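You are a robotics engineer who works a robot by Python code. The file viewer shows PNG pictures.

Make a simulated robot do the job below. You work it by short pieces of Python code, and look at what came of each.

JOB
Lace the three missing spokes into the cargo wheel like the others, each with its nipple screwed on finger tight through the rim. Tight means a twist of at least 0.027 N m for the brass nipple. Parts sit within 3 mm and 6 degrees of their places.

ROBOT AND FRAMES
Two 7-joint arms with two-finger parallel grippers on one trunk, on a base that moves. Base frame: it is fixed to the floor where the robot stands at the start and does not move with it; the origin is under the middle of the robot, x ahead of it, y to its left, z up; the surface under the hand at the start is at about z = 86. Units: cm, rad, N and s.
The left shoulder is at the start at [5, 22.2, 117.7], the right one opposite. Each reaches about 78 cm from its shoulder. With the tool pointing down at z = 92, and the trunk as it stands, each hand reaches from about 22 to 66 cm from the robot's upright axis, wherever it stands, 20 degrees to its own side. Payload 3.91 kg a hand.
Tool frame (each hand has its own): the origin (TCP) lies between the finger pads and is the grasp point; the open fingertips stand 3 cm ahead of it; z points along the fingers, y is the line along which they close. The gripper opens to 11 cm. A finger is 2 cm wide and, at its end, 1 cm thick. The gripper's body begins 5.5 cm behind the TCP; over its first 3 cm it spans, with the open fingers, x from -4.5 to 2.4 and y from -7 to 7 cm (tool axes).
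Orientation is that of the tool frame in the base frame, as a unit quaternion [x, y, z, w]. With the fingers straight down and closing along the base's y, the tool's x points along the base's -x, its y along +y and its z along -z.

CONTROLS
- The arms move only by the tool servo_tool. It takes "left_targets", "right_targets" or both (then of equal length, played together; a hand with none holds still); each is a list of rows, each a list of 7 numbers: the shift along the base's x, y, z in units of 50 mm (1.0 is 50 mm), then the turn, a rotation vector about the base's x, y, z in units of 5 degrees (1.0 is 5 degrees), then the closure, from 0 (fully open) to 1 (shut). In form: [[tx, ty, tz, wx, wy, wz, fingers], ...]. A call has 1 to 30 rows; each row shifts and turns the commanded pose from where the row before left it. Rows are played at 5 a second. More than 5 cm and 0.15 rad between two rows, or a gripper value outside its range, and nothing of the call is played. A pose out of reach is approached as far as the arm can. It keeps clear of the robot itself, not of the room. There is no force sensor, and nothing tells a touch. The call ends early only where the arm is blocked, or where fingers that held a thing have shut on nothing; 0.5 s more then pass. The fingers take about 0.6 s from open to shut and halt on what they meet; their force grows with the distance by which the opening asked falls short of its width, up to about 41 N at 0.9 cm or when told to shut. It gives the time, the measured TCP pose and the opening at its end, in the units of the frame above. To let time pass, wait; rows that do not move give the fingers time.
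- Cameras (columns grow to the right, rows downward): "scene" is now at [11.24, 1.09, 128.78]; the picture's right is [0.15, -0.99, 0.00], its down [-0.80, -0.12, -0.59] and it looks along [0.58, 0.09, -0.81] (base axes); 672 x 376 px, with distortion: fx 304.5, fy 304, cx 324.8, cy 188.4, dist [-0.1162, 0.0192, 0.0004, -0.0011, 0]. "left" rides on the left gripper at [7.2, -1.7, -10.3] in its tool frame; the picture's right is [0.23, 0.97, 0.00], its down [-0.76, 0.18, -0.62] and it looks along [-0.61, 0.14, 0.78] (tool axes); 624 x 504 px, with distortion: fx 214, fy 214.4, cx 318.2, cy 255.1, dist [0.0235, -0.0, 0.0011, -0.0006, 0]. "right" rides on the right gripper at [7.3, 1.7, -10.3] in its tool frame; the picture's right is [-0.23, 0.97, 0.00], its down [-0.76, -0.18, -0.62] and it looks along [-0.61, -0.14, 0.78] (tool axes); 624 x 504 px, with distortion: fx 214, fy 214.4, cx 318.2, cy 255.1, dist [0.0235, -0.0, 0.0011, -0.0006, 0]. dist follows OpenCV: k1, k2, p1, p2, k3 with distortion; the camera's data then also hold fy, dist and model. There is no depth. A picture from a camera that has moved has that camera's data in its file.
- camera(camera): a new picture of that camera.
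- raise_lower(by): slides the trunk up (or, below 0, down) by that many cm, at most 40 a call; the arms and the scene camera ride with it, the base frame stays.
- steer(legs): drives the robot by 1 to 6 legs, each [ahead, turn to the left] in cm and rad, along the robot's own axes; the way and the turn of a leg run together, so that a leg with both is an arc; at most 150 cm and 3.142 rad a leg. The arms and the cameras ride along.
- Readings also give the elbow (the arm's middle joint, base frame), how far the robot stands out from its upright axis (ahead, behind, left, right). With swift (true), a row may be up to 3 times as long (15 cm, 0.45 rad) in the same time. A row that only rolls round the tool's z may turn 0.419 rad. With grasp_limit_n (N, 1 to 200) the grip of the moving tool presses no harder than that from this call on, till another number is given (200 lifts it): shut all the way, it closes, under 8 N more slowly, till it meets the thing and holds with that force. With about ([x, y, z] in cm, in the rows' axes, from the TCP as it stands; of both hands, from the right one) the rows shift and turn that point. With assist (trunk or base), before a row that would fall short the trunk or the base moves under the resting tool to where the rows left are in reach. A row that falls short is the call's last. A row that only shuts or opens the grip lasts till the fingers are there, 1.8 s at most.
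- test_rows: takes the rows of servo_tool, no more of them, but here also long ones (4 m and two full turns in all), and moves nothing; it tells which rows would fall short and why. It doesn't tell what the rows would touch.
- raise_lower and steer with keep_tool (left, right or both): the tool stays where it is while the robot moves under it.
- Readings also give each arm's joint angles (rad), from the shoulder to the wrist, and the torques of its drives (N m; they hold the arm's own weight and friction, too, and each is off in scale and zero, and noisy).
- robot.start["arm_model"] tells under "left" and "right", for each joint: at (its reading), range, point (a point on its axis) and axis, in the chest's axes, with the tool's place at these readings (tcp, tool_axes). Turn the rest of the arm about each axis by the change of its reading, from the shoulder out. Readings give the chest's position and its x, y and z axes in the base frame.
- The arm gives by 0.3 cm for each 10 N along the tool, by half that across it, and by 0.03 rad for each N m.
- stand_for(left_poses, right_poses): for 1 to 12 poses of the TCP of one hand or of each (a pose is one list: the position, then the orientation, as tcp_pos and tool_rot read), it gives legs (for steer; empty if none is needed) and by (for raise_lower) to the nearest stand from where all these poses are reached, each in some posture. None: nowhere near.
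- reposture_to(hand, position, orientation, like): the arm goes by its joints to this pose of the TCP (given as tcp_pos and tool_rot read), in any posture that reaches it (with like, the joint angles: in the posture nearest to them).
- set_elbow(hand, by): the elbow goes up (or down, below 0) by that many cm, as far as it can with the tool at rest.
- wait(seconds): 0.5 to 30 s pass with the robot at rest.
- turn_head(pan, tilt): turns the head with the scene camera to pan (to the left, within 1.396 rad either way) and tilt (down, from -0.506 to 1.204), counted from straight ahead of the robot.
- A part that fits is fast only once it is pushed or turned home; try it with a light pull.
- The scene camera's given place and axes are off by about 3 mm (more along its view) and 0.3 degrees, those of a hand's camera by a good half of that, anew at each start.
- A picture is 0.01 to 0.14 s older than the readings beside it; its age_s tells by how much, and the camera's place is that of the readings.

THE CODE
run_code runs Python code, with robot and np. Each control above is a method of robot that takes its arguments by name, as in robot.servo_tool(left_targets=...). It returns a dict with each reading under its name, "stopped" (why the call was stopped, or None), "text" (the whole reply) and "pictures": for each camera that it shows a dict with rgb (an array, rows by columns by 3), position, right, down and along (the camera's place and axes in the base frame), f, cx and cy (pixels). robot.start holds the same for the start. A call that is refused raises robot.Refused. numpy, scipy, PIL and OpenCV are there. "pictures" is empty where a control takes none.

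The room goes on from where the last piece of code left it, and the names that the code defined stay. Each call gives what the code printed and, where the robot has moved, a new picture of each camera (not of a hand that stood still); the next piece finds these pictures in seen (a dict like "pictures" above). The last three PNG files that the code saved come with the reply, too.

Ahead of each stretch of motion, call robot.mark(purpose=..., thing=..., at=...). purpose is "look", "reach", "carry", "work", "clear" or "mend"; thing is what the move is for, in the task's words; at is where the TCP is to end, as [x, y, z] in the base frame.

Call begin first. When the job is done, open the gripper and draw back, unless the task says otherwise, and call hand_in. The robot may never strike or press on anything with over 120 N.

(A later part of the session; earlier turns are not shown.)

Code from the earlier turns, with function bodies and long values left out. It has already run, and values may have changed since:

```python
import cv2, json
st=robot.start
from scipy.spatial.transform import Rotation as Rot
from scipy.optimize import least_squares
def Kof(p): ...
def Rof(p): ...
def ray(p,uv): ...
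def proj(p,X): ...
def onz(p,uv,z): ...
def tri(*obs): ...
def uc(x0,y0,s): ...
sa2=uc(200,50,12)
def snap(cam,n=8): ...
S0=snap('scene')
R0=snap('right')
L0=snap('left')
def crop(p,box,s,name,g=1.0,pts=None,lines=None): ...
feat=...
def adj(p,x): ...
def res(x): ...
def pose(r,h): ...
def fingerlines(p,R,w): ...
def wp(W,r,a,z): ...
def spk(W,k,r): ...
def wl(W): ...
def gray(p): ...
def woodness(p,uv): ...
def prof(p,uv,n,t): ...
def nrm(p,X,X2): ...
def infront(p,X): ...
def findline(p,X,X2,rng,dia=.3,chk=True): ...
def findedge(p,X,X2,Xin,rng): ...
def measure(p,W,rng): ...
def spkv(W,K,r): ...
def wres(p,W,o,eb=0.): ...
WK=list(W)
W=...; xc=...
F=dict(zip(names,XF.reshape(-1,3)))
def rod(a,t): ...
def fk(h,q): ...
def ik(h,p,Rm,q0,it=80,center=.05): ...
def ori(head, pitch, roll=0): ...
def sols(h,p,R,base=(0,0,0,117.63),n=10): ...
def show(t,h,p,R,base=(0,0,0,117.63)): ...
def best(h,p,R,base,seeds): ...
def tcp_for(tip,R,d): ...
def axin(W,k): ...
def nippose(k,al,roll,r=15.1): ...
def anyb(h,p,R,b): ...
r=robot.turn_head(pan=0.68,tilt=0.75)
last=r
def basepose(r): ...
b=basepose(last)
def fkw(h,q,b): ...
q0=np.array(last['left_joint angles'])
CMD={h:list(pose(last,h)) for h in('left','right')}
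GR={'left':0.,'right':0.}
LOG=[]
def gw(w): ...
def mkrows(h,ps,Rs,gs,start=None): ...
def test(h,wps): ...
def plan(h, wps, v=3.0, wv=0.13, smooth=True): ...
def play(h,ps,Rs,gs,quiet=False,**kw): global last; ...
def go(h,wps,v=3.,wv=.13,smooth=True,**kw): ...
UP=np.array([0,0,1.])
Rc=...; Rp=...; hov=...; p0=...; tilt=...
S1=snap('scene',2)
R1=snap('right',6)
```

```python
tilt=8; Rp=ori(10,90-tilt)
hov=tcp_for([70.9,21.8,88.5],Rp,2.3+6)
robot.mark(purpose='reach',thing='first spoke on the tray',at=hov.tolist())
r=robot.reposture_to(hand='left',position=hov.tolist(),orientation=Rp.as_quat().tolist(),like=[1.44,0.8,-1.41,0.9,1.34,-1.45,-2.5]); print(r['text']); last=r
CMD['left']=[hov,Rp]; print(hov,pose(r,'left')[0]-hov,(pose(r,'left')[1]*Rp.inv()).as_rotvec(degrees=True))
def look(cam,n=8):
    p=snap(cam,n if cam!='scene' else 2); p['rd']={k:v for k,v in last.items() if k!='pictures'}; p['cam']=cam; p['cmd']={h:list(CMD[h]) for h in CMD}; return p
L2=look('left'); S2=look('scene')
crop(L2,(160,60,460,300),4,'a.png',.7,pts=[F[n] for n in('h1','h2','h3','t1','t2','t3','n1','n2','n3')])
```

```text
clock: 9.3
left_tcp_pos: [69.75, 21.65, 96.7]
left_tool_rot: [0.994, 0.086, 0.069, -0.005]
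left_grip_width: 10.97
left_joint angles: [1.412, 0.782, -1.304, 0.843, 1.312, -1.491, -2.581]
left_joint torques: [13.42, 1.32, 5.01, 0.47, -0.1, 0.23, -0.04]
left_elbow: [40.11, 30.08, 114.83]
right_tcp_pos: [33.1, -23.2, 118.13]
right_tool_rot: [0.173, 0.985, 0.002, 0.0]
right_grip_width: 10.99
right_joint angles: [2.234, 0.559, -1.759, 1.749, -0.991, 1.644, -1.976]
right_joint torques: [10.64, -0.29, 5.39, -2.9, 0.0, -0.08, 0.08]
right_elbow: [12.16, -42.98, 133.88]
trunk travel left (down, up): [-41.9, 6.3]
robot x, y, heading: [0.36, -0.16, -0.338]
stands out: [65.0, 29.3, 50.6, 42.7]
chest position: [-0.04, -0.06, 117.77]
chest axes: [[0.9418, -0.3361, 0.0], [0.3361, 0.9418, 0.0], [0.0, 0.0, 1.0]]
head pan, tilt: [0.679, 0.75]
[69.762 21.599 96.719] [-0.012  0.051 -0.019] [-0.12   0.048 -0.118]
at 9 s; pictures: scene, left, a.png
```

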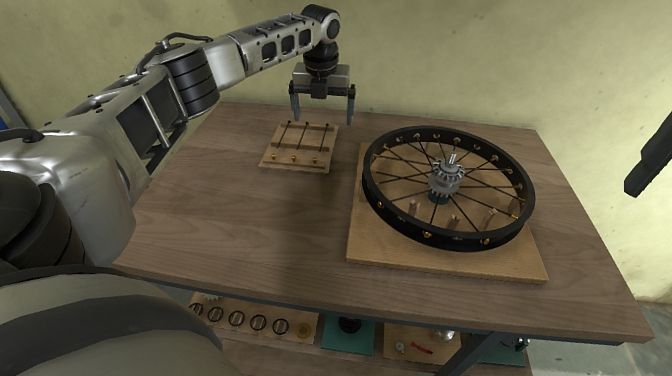

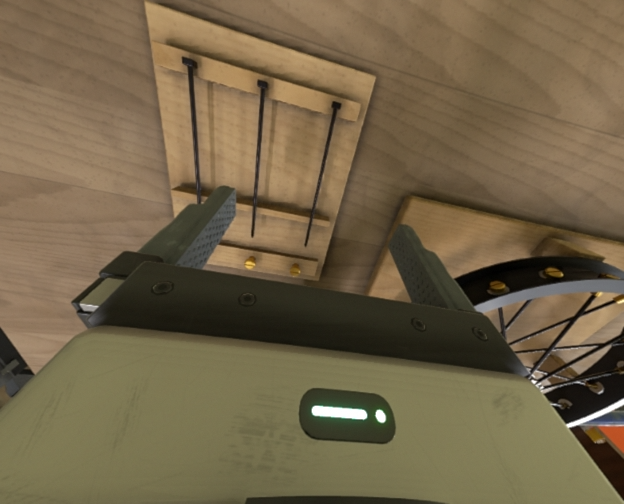

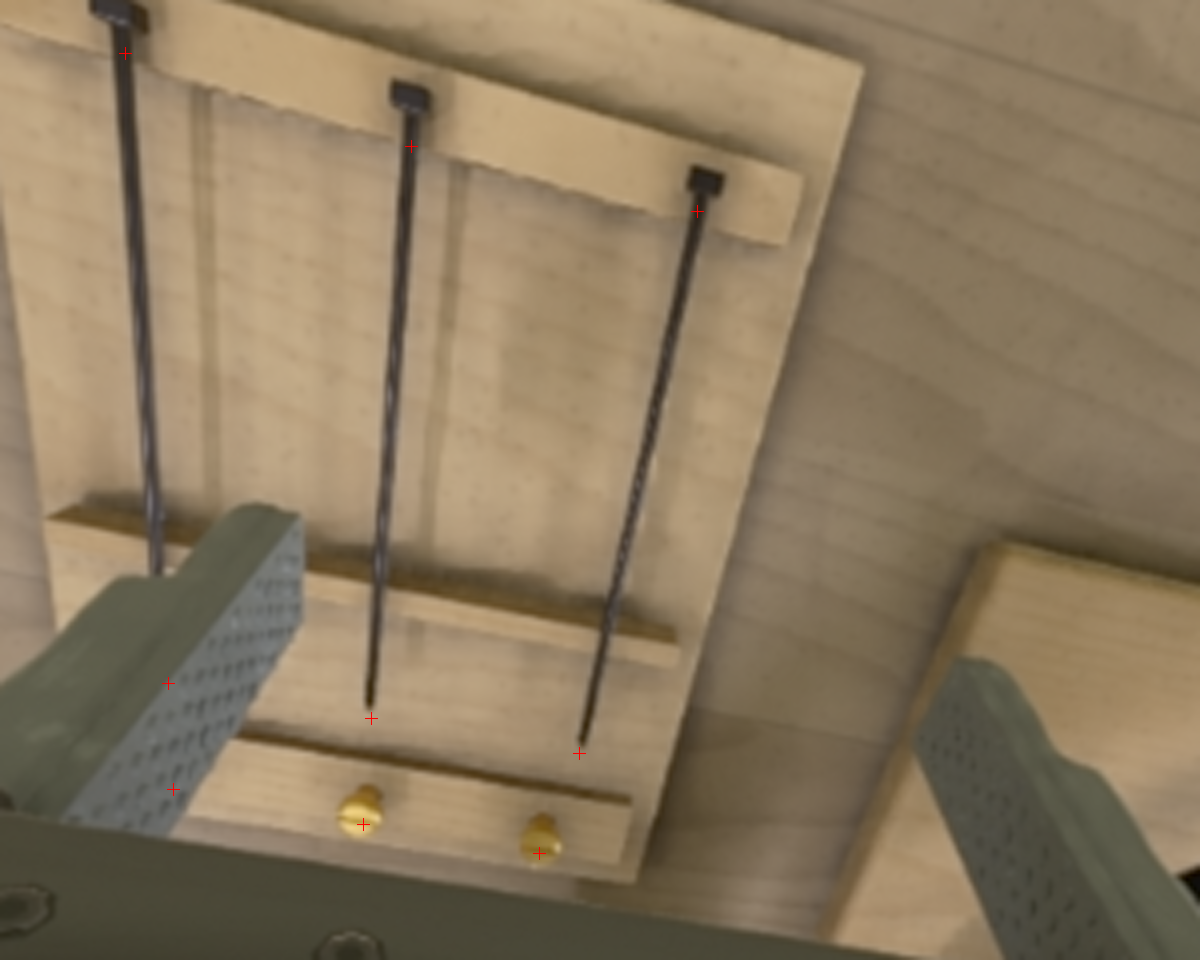

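```python
crop(L2,(230,190,340,290),11,'a.png',.7)
crop(L2,(170,45,390,135),6,'b.png',.6)
crop(L2,(440,230,624,440),6,'c.png',.45,lines=wl(W))
```

```text
at 9 s; pictures: a.png, b.png, c.png
```

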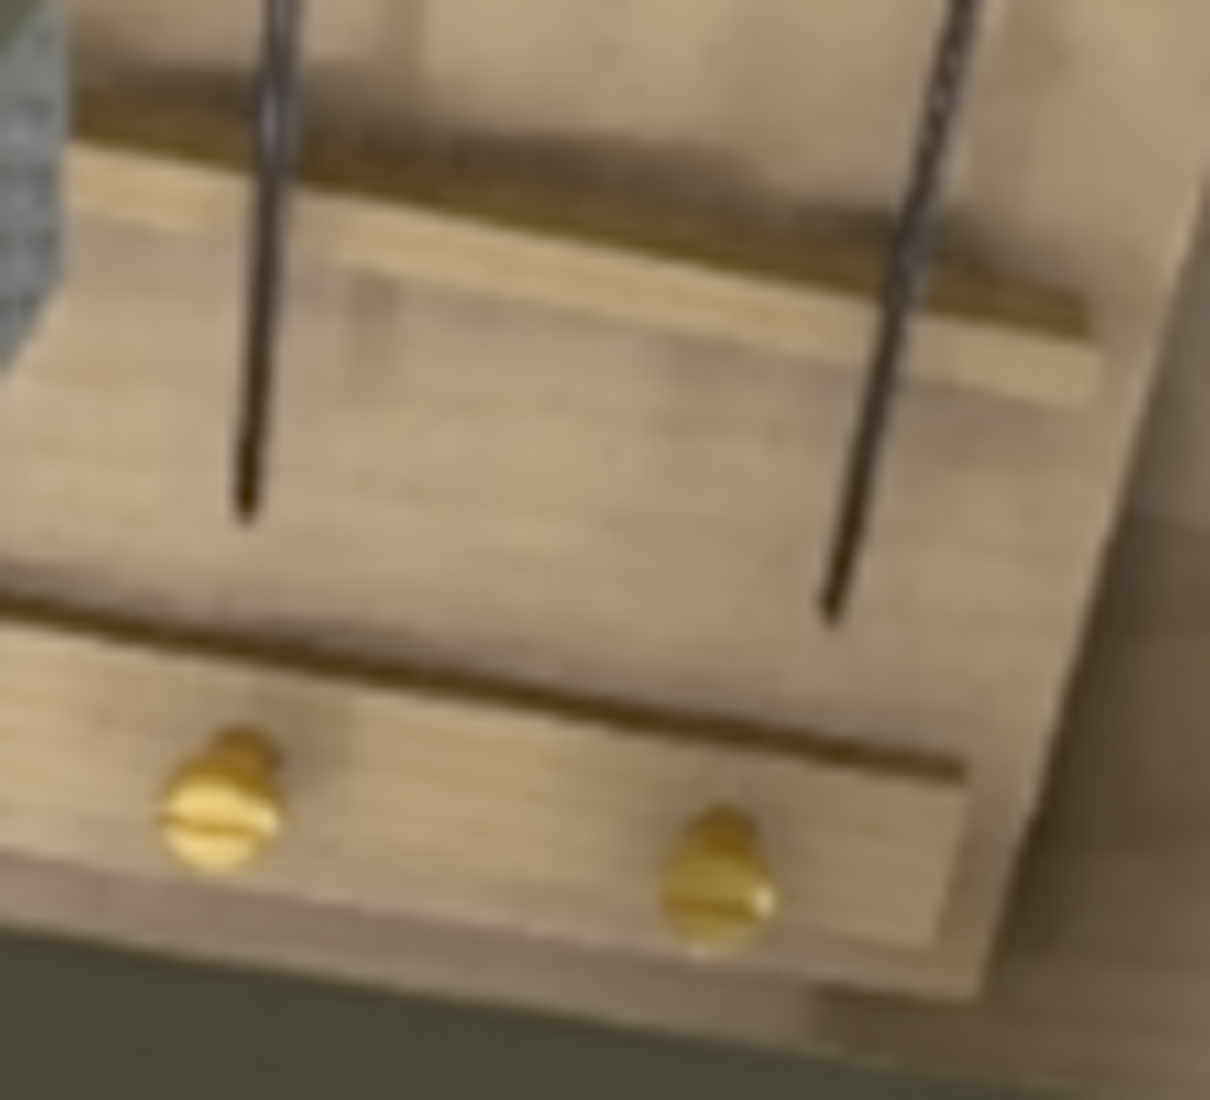

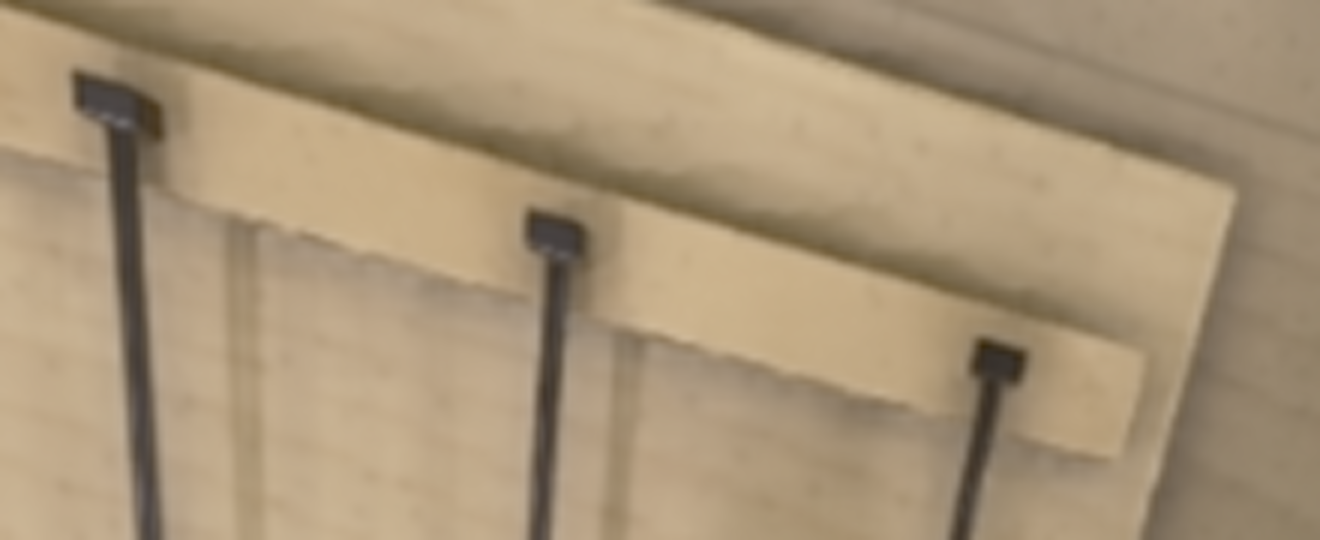

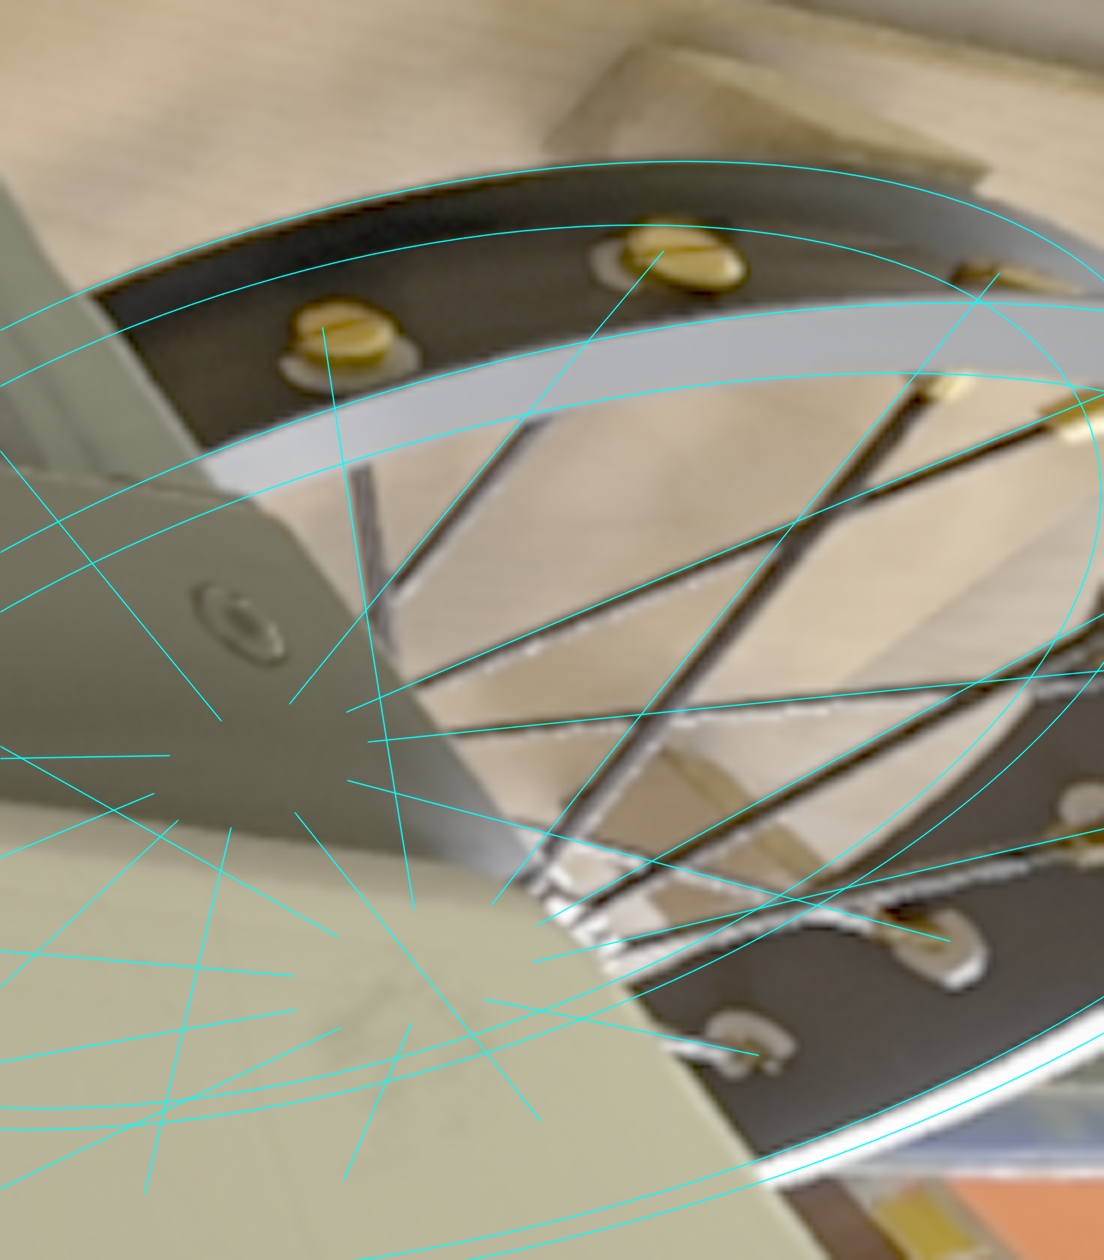

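```python
crop(S2,(250,0,380,180),6.5,'a.png',.6,lines=fingerlines(*pose(last,'left'),11))
crop(S1,(250,112,345,180),12,'b.png',.8)
crop(L2,(470,250,624,310),8,'c.png',.4)
```

```text
at 9 s; pictures: a.png, b.png, c.png
```

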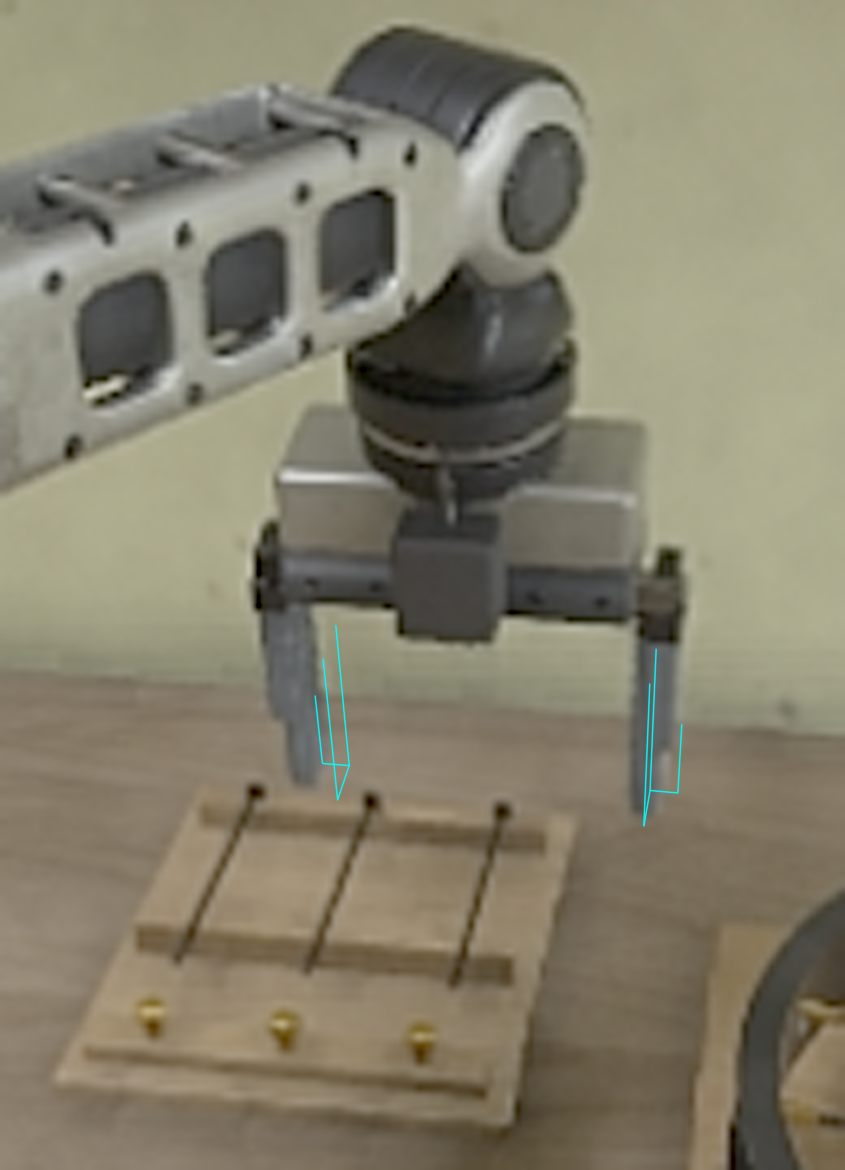

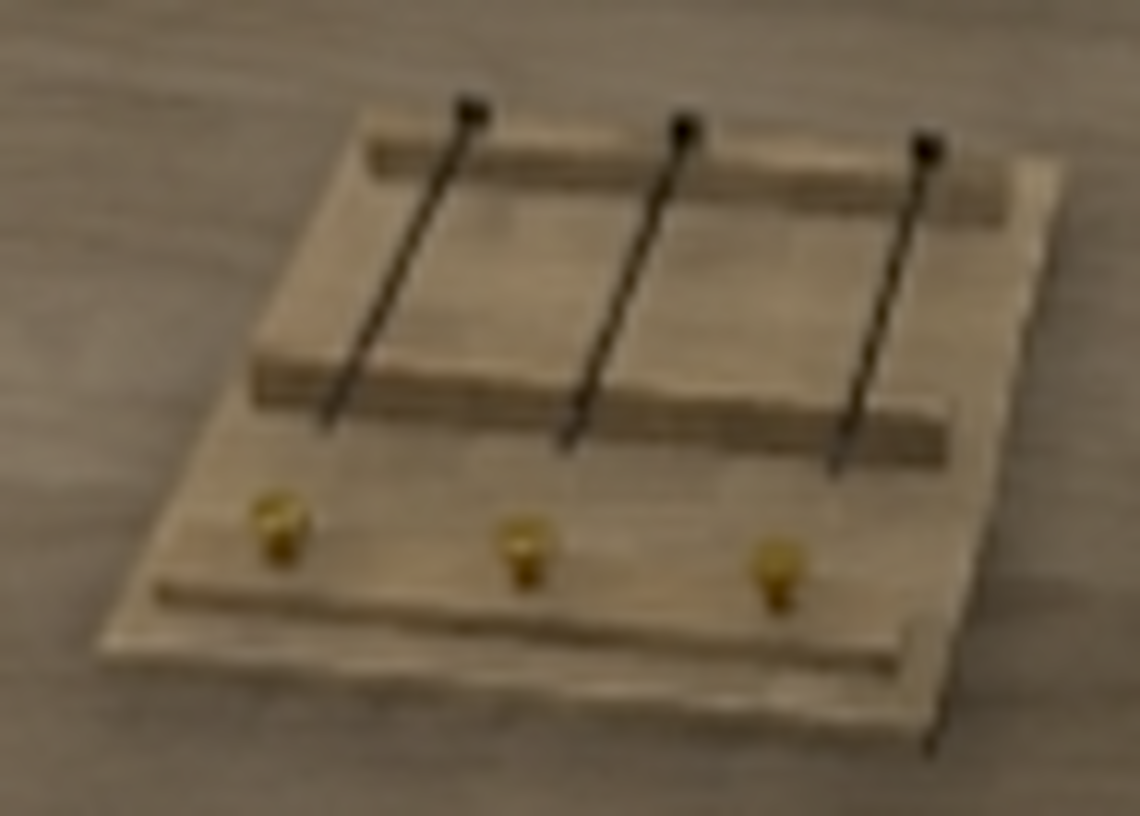

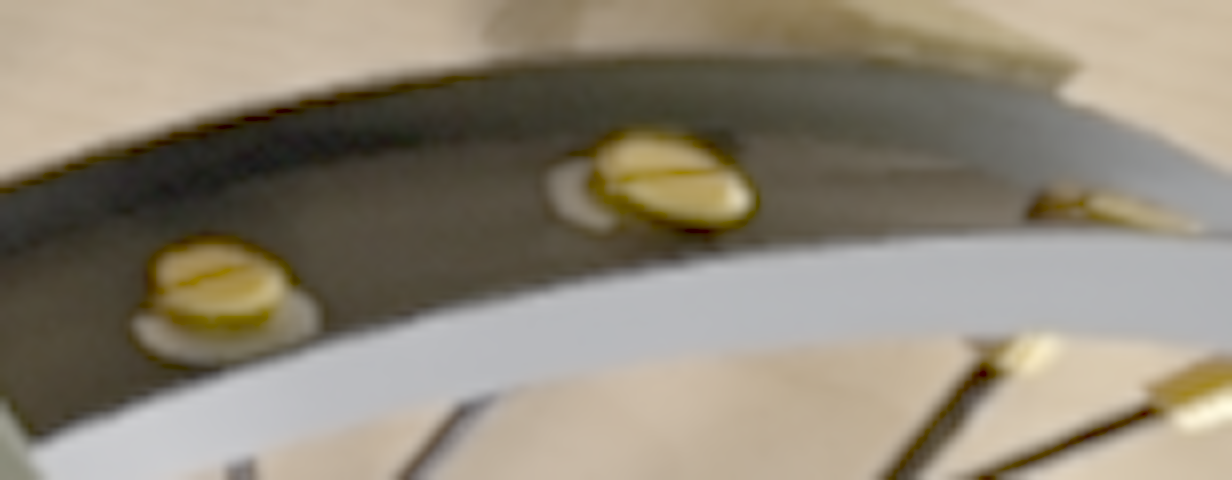

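```python
V={'S0':S0,'R0':R0,'L0':L0,'S1':S1,'R1':R1,'L2':L2,'S2':S2}
for n,p in V.items(): p['cam']={'S':'scene','R':'right','L':'left'}[n[0]]
FT={n:[(c+'0',uv) for c,uv in o] for n,o in feat.items()}
a_=uc(230,190,11); b_=uc(170,45,6); c_=uc(250,112,12); d_=uc(160,60,4); e_=uc(250,0,6.5)
for n,uv in dict(n2=a_(216,820),n3=a_(717,900),t2=a_(247,520),t3=a_(829,622),y2=a_(976,1000),h1=b_(117,104),h2=b_(556,234),h3=b_(998,362)).items(): FT[n].append(('L2',uv))
for n,uv in dict(n1=c_(280,517),n2=c_(526,543),n3=c_(778,562),h1=c_(471,112),h2=c_(686,130),h3=c_(928,149),t1=c_(325,430),t2=c_(565,449),t3=c_(836,470),y1=c_(97,640),y2=c_(932,726)).items(): FT[n].append(('S1',uv))
FT['y3']=[('L2',b_(1236,188)),('S1',c_(1065,160)),('S0',sa2(1028,118))]
FT['b1']=[('L2',a_(932,947)),('S1',c_(897,650)),('S0',sa2(928,643))]
del FT['nC']
MO={'scene':np.zeros(6),'left':np.zeros(6),'right':np.zeros(6)}; NZ={}
def pivot(p): return np.array(p['position'],float) if p['cam']=='scene' else np.array(p['rd'][p['cam']+'_tcp_pos'],float)
def cor(p,mo=None,nz=None):
    mo=MO[p['cam']] if mo is None else mo; nz=p.get('nz',np.zeros(6)) if nz is None else nz
    if 'M0' not in p: p['M0']=Rof(p); gray(p)
    M=p['M0']; c=np.array(p['position'])+M.T@mo[:3]; M=cv2.Rodrigues(np.array(mo[3:]))[0].T@M
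    N=cv2.Rodrigues(np.array(nz[3:]))[0]; pv=pivot(p); q=dict(p); q['position']=pv+N@(c-pv)+nz[:3]; M=M@N.T
    q['right'],q['down'],q['along']=M; return q
def tpose(p,h=None):
    t,R=pose(p['rd'],p['cam']); nz=p.get('nz',np.zeros(6)); return t+nz[:3],Rot.from_rotvec(nz[3:])*R
for i,c in enumerate(('S0','R0','L0')):
    M=Rof(V[c]); MO[V[c]['cam']]=np.r_[M@xc[6*i:6*i+3],M@xc[6*i+3:6*i+6]]
def locate(p,rngs=(5,3,2,1.5),sp=.1,sr=.004,verbose=True):
    nz=p.get('nz',np.zeros(6))
    for rng in rngs:
        o=measure(cor(p,nz=nz),W,rng)
        s=least_squares(lambda x:np.r_[wres(cor(p,nz=x),W,o,EB[p['cam']])/.4,x[:3]/sp,x[3:]/sr],nz,loss='soft_l1'); nz=s.x
    p['nz']=nz; p['o']=measure(cor(p),W,1.2)
    if verbose: print('locate',nz,len(s.fun)-6,(np.median(np.abs(s.fun))*.4).round(3))
EB={'scene':0.,'left':0.,'right':0.}; EXTRA=[]
def solve(vn=None):
    global W
    vn=vn or list(V); fn=[n for n in FT if sum(c in vn for c,_ in FT[n])>1]; cams=list(MO)
    for n in fn:
        if n not in F: F[n]=tri(*[(cor(V[c]),uv) for c,uv in FT[n]])[0]
    ob={c:([i for i,n in enumerate(fn) for cc,uv in FT[n] if cc==c],np.array([uv for n in fn for cc,uv in FT[n] if cc==c])) for c in vn}
    nw=len(WK); i1=nw+21; i2=i1+6*len(vn)
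    x0=np.r_[[W[k] for k in WK],np.concatenate([MO[c] for c in cams]),[EB[c] for c in cams],np.concatenate([V[c].get('nz',np.zeros(6)) for c in vn]),np.concatenate([F[n] for n in fn])]
    rob=lambda r:np.sign(r)*np.sqrt(2*(np.sqrt(1+r*r)-1))
    def f(x):
        Wn=dict(zip(WK,x[:nw])); mo=dict(zip(cams,x[nw:nw+18].reshape(3,6))); eb=dict(zip(cams,x[nw+18:i1])); nz=x[i1:i2].reshape(-1,6); X=x[i2:].reshape(-1,3); r=[]
        for c,z in zip(vn,nz):
            q=cor(V[c],mo[V[c]['cam']],z)
            if len(ob[c][0]): r.append(rob((proj(q,X[ob[c][0]])-ob[c][1]).ravel()/.4))
            if 'o' in V[c]: r.append(.6*rob(wres(q,Wn,V[c]['o'],eb[V[c]['cam']])/.25))
            r.append(np.r_[z[:3]/.06,z[3:]/.002])
        for c in cams: r.append(mo[c]/np.array([.3]*3+[.005]*3)/(1 if c=='scene' else .55))
        r.append(x[nw+18:i1]/.3)
        for e in EXTRA: r.append(e(mo))
        return np.concatenate(r)
    s=least_squares(f,x0,max_nfev=15); x=s.x
    W=dict(zip(WK,x[:nw]))
    for i,c in enumerate(cams): MO[c]=x[nw+6*i:nw+6*i+6]; EB[c]=x[nw+18+i]
    for c,z in zip(vn,x[i1:i2].reshape(-1,6)): V[c]['nz']=z
    for n,X in zip(fn,x[i2:].reshape(-1,3)): F[n]=X
    sd=np.sqrt(np.diag(np.linalg.inv(s.jac.T@s.jac)))
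    print({k:round(float(v),4) for k,v in W.items()}); print('sd',sd[:nw]); print(MO,EB); print('sd',sd[nw:nw+18]); print({c:V[c]['nz'].round(3).tolist() for c in vn})
for p in V.values(): locate(p)
solve()
for p in V.values(): p['o']=measure(cor(p),W,1.5)
solve()
for n in('n1','n2','n3','h1','h2','h3','t1','t2','t3','y1','y2','y3','b1','bc1','tc1','tc2'): print(n,F[n],[ (proj(cor(V[c]),F[n])[0]-uv).round(1).tolist() for c,uv in FT[n]])
```

```text
locate [ 0.012  0.031 -0.032 -0.    -0.    -0.001] 397 0.074
locate [-0.003  0.001 -0.011 -0.    -0.     0.   ] 276 0.086
locate [-0.009  0.012  0.027  0.     0.     0.   ] 286 0.075
locate [ 0.04  -0.002 -0.092 -0.    -0.    -0.   ] 413 0.072
locate [ 0.068 -0.005 -0.156 -0.004 -0.001 -0.   ] 291 0.074
locate [-0.146  0.017 -0.058  0.002  0.006 -0.002] 91 0.105
locate [ 0.039  0.011 -0.085 -0.    -0.    -0.   ] 408 0.068
{'cx': 59.6914, 'cy': -6.6137, 'phi': 3.3145, 'zu': 95.2802, 'su': 0.1477, 'zl': 90.5317, 'sl': -0.1477, 'ri': 14.5381, 'ro': 15.7738, 'zt': 94.7168, 'zb': 91.1367}
sd [0.066 0.075 0.002 0.131 0.002 0.136 0.002 0.035 0.037 0.132 0.136]
{'scene': array([ 0.287,  0.092,  0.313, -0.003,  0.006,  0.002]), 'left': array([ 0.032, -0.029,  0.19 , -0.003,  0.   , -0.   ]), 'right': array([ 0.116,  0.154, -0.205, -0.003,  0.002,  0.002])} {'scene': np.float64(-0.031075500228439194), 'left': np.float64(-0.1347882722094661), 'right': np.float64(-0.18136784877559886)}
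sd [0.098 0.11  0.12  0.001 0.002 0.002 0.056 0.089 0.098 0.001 0.002 0.002 0.103 0.101 0.104 0.002 0.002 0.002]
{'S0': [-0.009, 0.016, 0.015, -0.0, -0.0, -0.0], 'R0': [-0.035, 0.004, 0.063, 0.002, -0.001, -0.0], 'L0': [-0.007, 0.007, 0.025, 0.001, 0.0, 0.0], 'S1': [0.012, -0.016, -0.007, -0.001, 0.0, 0.0], 'R1': [0.039, -0.002, -0.029, -0.001, -0.0, -0.0], 'L2': [-0.012, -0.002, -0.049, 0.001, 0.002, 0.0], 'S2': [0.012, -0.005, -0.018, -0.0, 0.0, -0.001]}
{'cx': 59.693, 'cy': -6.615, 'phi': 3.3144, 'zu': 95.2759, 'su': 0.1475, 'zl': 90.5325, 'sl': -0.1474, 'ri': 14.5397, 'ro': 15.7754, 'zt': 94.7158, 'zb': 91.1338}
sd [0.066 0.075 0.002 0.131 0.002 0.137 0.002 0.035 0.037 0.132 0.136]
{'scene': array([ 0.282,  0.095,  0.315, -0.003,  0.006,  0.002]), 'left': array([ 0.033, -0.028,  0.194, -0.003,  0.   , -0.   ]), 'right': array([ 0.114,  0.158, -0.207, -0.002,  0.002,  0.002])} {'scene': np.float64(-0.03189161599104308), 'left': np.float64(-0.14796371842997472), 'right': np.float64(-0.18525481401893762)}
sd [0.098 0.11  0.12  0.001 0.002 0.002 0.056 0.089 0.098 0.001 0.002 0.002 0.103 0.101 0.104 0.002 0.002 0.002]
{'S0': [-0.009, 0.015, 0.017, -0.0, -0.0, -0.0], 'R0': [-0.036, 0.003, 0.062, 0.002, -0.001, -0.0], 'L0': [-0.007, 0.007, 0.024, 0.001, 0.0, 0.0], 'S1': [0.009, -0.016, -0.008, -0.0, 0.0, 0.0], 'R1': [0.04, -0.002, -0.027, -0.001, -0.0, -0.0], 'L2': [-0.012, -0.003, -0.049, 0.001, 0.002, 0.0], 'S2': [0.015, -0.004, -0.019, -0.0, 0.0, -0.001]}
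n1 [60.32  30.122 88.472] [[0.1, 0.2], [-0.1, 0.1], [0.2, 0.3], [-0.1, 0.3]]
n2 [61.068 25.401 88.567] [[-0.0, 0.3], [0.1, 0.1], [0.5, 0.1], [0.5, -0.0], [-0.1, -0.0]]
n3 [61.939 20.677 88.61 ] [[0.2, 0.3], [-0.1, 0.2], [0.2, 0.2], [-0.0, 0.0], [-0.0, 0.2]]
h1 [75.305 32.845 88.358] [[0.1, 0.1], [0.1, 0.3], [-0.4, 0.2], [-0.1, 0.1], [0.0, 0.1]]
h2 [76.167 28.134 88.353] [[0.0, 0.1], [0.4, 0.5], [0.1, 0.0], [-0.1, -0.0]]
h3 [77.108 22.845 88.393] [[0.2, 0.1], [0.1, 0.2], [-0.0, 0.0], [0.1, -0.1]]
t1 [63.341 30.649 88.438] [[-0.1, 0.1], [-0.1, 0.0], [-0.1, 0.0], [-0.1, -0.1]]
t2 [64.205 25.957 88.408] [[-0.1, 0.1], [-0.1, 0.1], [0.0, 0.2], [0.1, 0.0], [-0.2, 0.1]]
t3 [65.194 20.741 88.454] [[-0.1, -0.2], [-0.1, 0.0], [-0.2, 0.0], [-0.0, 0.0], [-0.2, 0.2]]
y1 [57.749 32.883 86.755] [[-0.3, 0.2], [-0.3, 0.1], [0.1, 0.2], [0.1, 0.2]]
y2 [60.417 17.186 86.732] [[-0.0, 0.0], [-0.3, 0.0], [0.1, 0.6], [-0.1, -0.0], [-0.2, 0.5]]
y3 [80.043 20.707 86.778] [[0.0, 0.0], [-0.4, 0.2], [0.2, -0.2]]
b1 [61.481 18.174 87.569] [[-0.1, -0.0], [0.1, 0.1], [0.1, -0.1]]
bc1 [40.062  7.08  87.64 ] [[-0.1, -0.1], [-0.1, 0.3], [-0.2, -0.6]]
tc1 [25.027 50.627 85.513] [[0.0, -0.0], [0.0, 0.0]]
tc2 [ 41.327 -43.295  85.925] [[-0.3, -0.0], [-0.3, 0.1]]
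at 9 s; pictures: none, as the robot has not moved
```

```python
def spokegrip(i):
    h,t=F['h%d'%i],F['t%d'%i]; d=(h-t)/np.linalg.norm(h-t); R=ori(np.degrees(np.arctan2(d[1],d[0])),90-tilt)
    X=h-5.6*d; X[2]=88.4; return tcp_for(X,R,2.3),R
g3,Rg=spokegrip(3)
w=[]
for i,k in zip((3,2,1),(0,2,-2)):
    R=ori(10+18*k,81.6-tilt); a,Ra=spokegrip(i); c=tcp_for(spk(W,k,8.),R,2.3)
    w+=[(a+6*UP,Ra),(a,Ra),(a+[-3,0,9],Ra),(c+5*UP,R),(c,R),(c+5*UP,R)]
print(test('left',w))
robot.mark(purpose='reach',thing='first spoke on the tray',at=g3.tolist())
go('left',[(g3+[-.3,-.05,2.2],Rg,gw(2.6),1.3),(g3,Rg,gw(2.4),1.1)])
L3=look('left')
crop(cor(L3),(200,20,430,300),4,'a.png',.7,pts=[F[n] for n in('h1','h2','h3','t1','t2','t3')],lines=fingerlines(*tpose(L3),last['left_grip_width'])+[np.linspace(F['h3'],F['t3'],10)])
```

```text
every row is in reach
left t 11.5 pos [71.24 21.84 90.62] err [-0.039  0.025 -0.058] [-0.24  0.15 -0.25] w 2.28 q [1.328, 0.658, -1.29, 0.59, 1.304, -1.358, -2.704] tq [13.95, 2.95, 3.57, 0.75, -0.18, 0.19, 0.03] chest [-0.03, -0.06, 117.77]
at 11 s; pictures: scene, left, a.png
```

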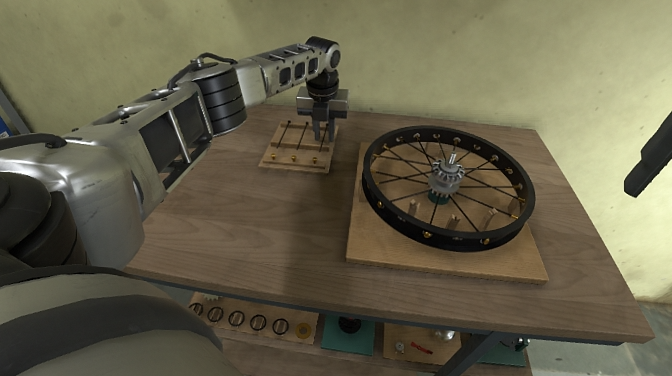

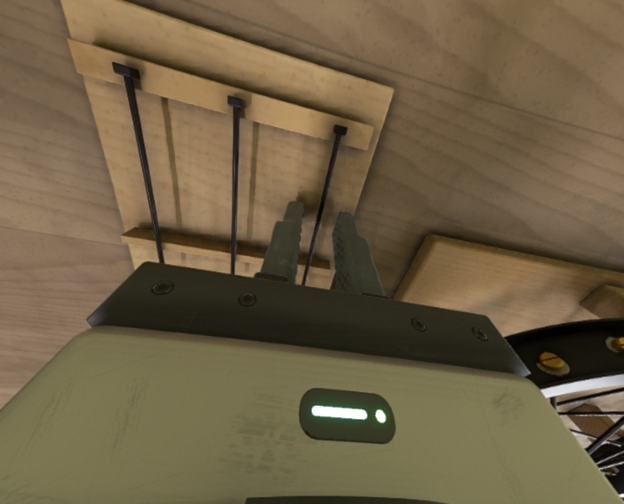

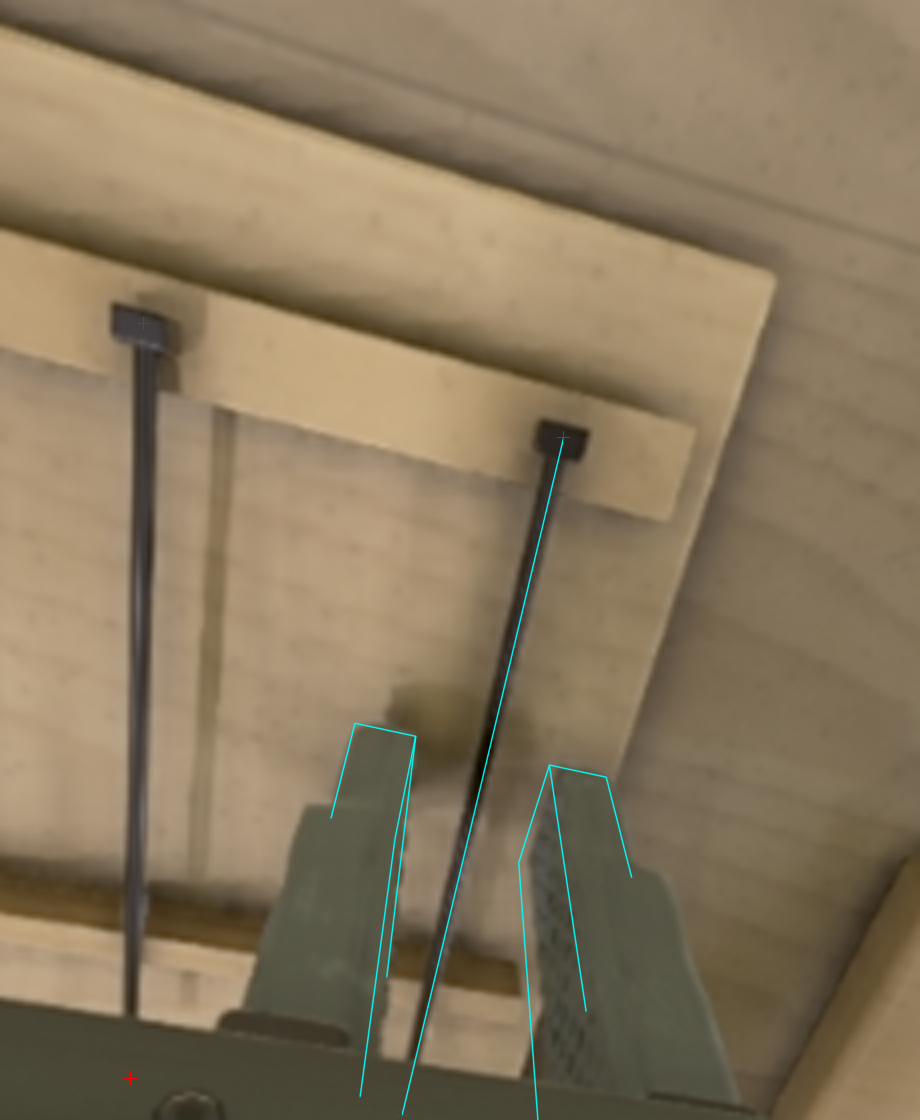

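```python
def grip(h,g,**kw): return play(h,[CMD[h][0]],[CMD[h][1]],[g],**kw)
grip('left',1.0)
L4=look('left')
crop(cor(L4),(260,100,400,290),6,'a.png',.7,pts=[F['h3']],lines=fingerlines(*tpose(L4),.3))
```

```text
left t 12.0 pos [71.24 21.87 90.61] err [-0.039  0.055 -0.068] [-0.24  0.15 -0.25] w 0.17 q [1.326, 0.658, -1.29, 0.59, 1.304, -1.358, -2.704] tq [14.42, 1.62, 3.34, 0.73, -0.09, 0.13, 0.08] chest [-0.04, -0.06, 117.77]
at 12 s; pictures: scene, left, a.png
```

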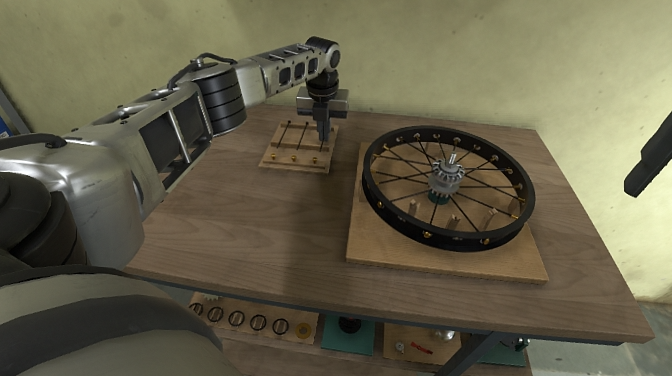

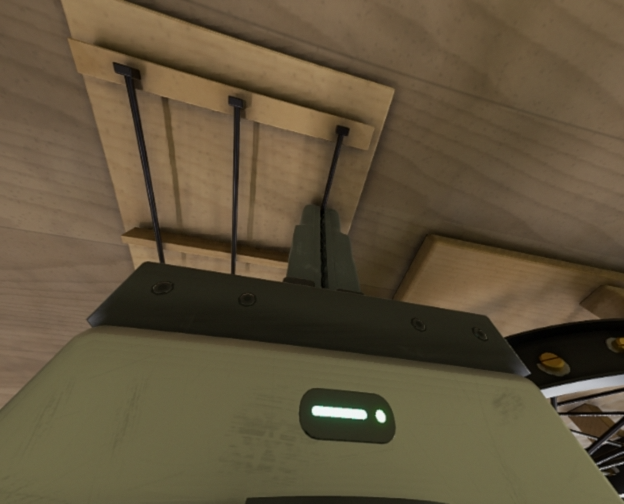

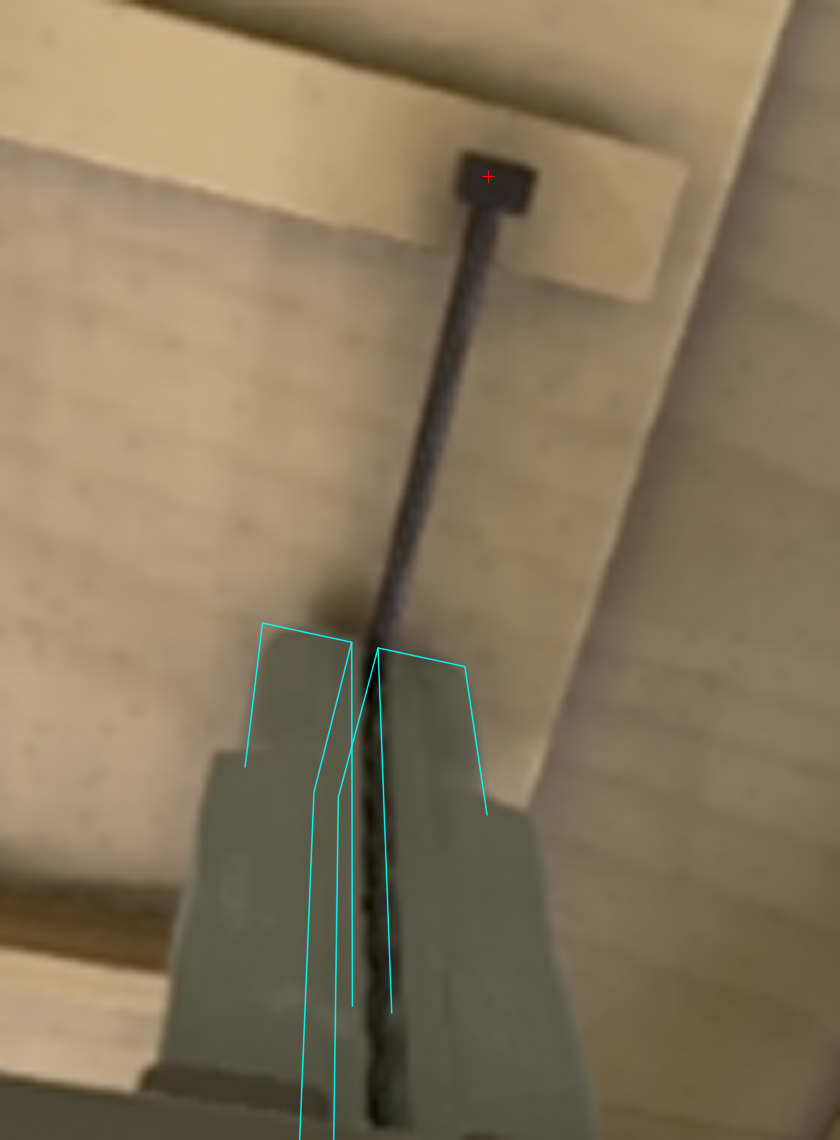

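```python
def spokeplace(k,rh=2.4,dz=0):
    R=ori(np.degrees(W['phi'])-180+18*k,90-np.degrees(np.arctan(W['su']))-tilt)
    X=spk(W,k,rh)-5.6*axin(W,k); return tcp_for(X,R,2.3)+dz*UP,R
c,R=spokeplace(0,2.5,2.6)
robot.mark(purpose='carry',thing='first spoke to the middle slot of the hub',at=spokeplace(0)[0].tolist())
go('left',[(g3+[-.3,0,2.5],Rg,None,2.5),(g3+[-5,-4,10],ori(10,78),None,3.5),(c+[.5,3,2.6],R,None,4),(c,R,None,2.5)])
L5=look('left'); S5=look('scene'); locate(L5)
crop(cor(L5),(270,50,420,200),8,'a.png',.8,lines=wl(W))
crop(cor(L5),(270,50,420,200),8,'b.png',.8)
```

```text
left t 15.7 pos [50.95 -7.92 98.89] err [-0.183  0.189 -0.006] [-0.24 -0.02 -0.2 ] w 0.17 q [1.422, 0.415, -1.393, 1.593, 1.15, -1.71, -1.506] tq [13.42, -0.31, 6.0, 0.3, -0.39, 0.07, -0.03] chest [-0.04, 0.06, 117.68]
locate [-0.024  0.069 -0.027  0.002 -0.    -0.   ] 258 0.103
at 16 s; pictures: scene, left, a.png, b.png
```

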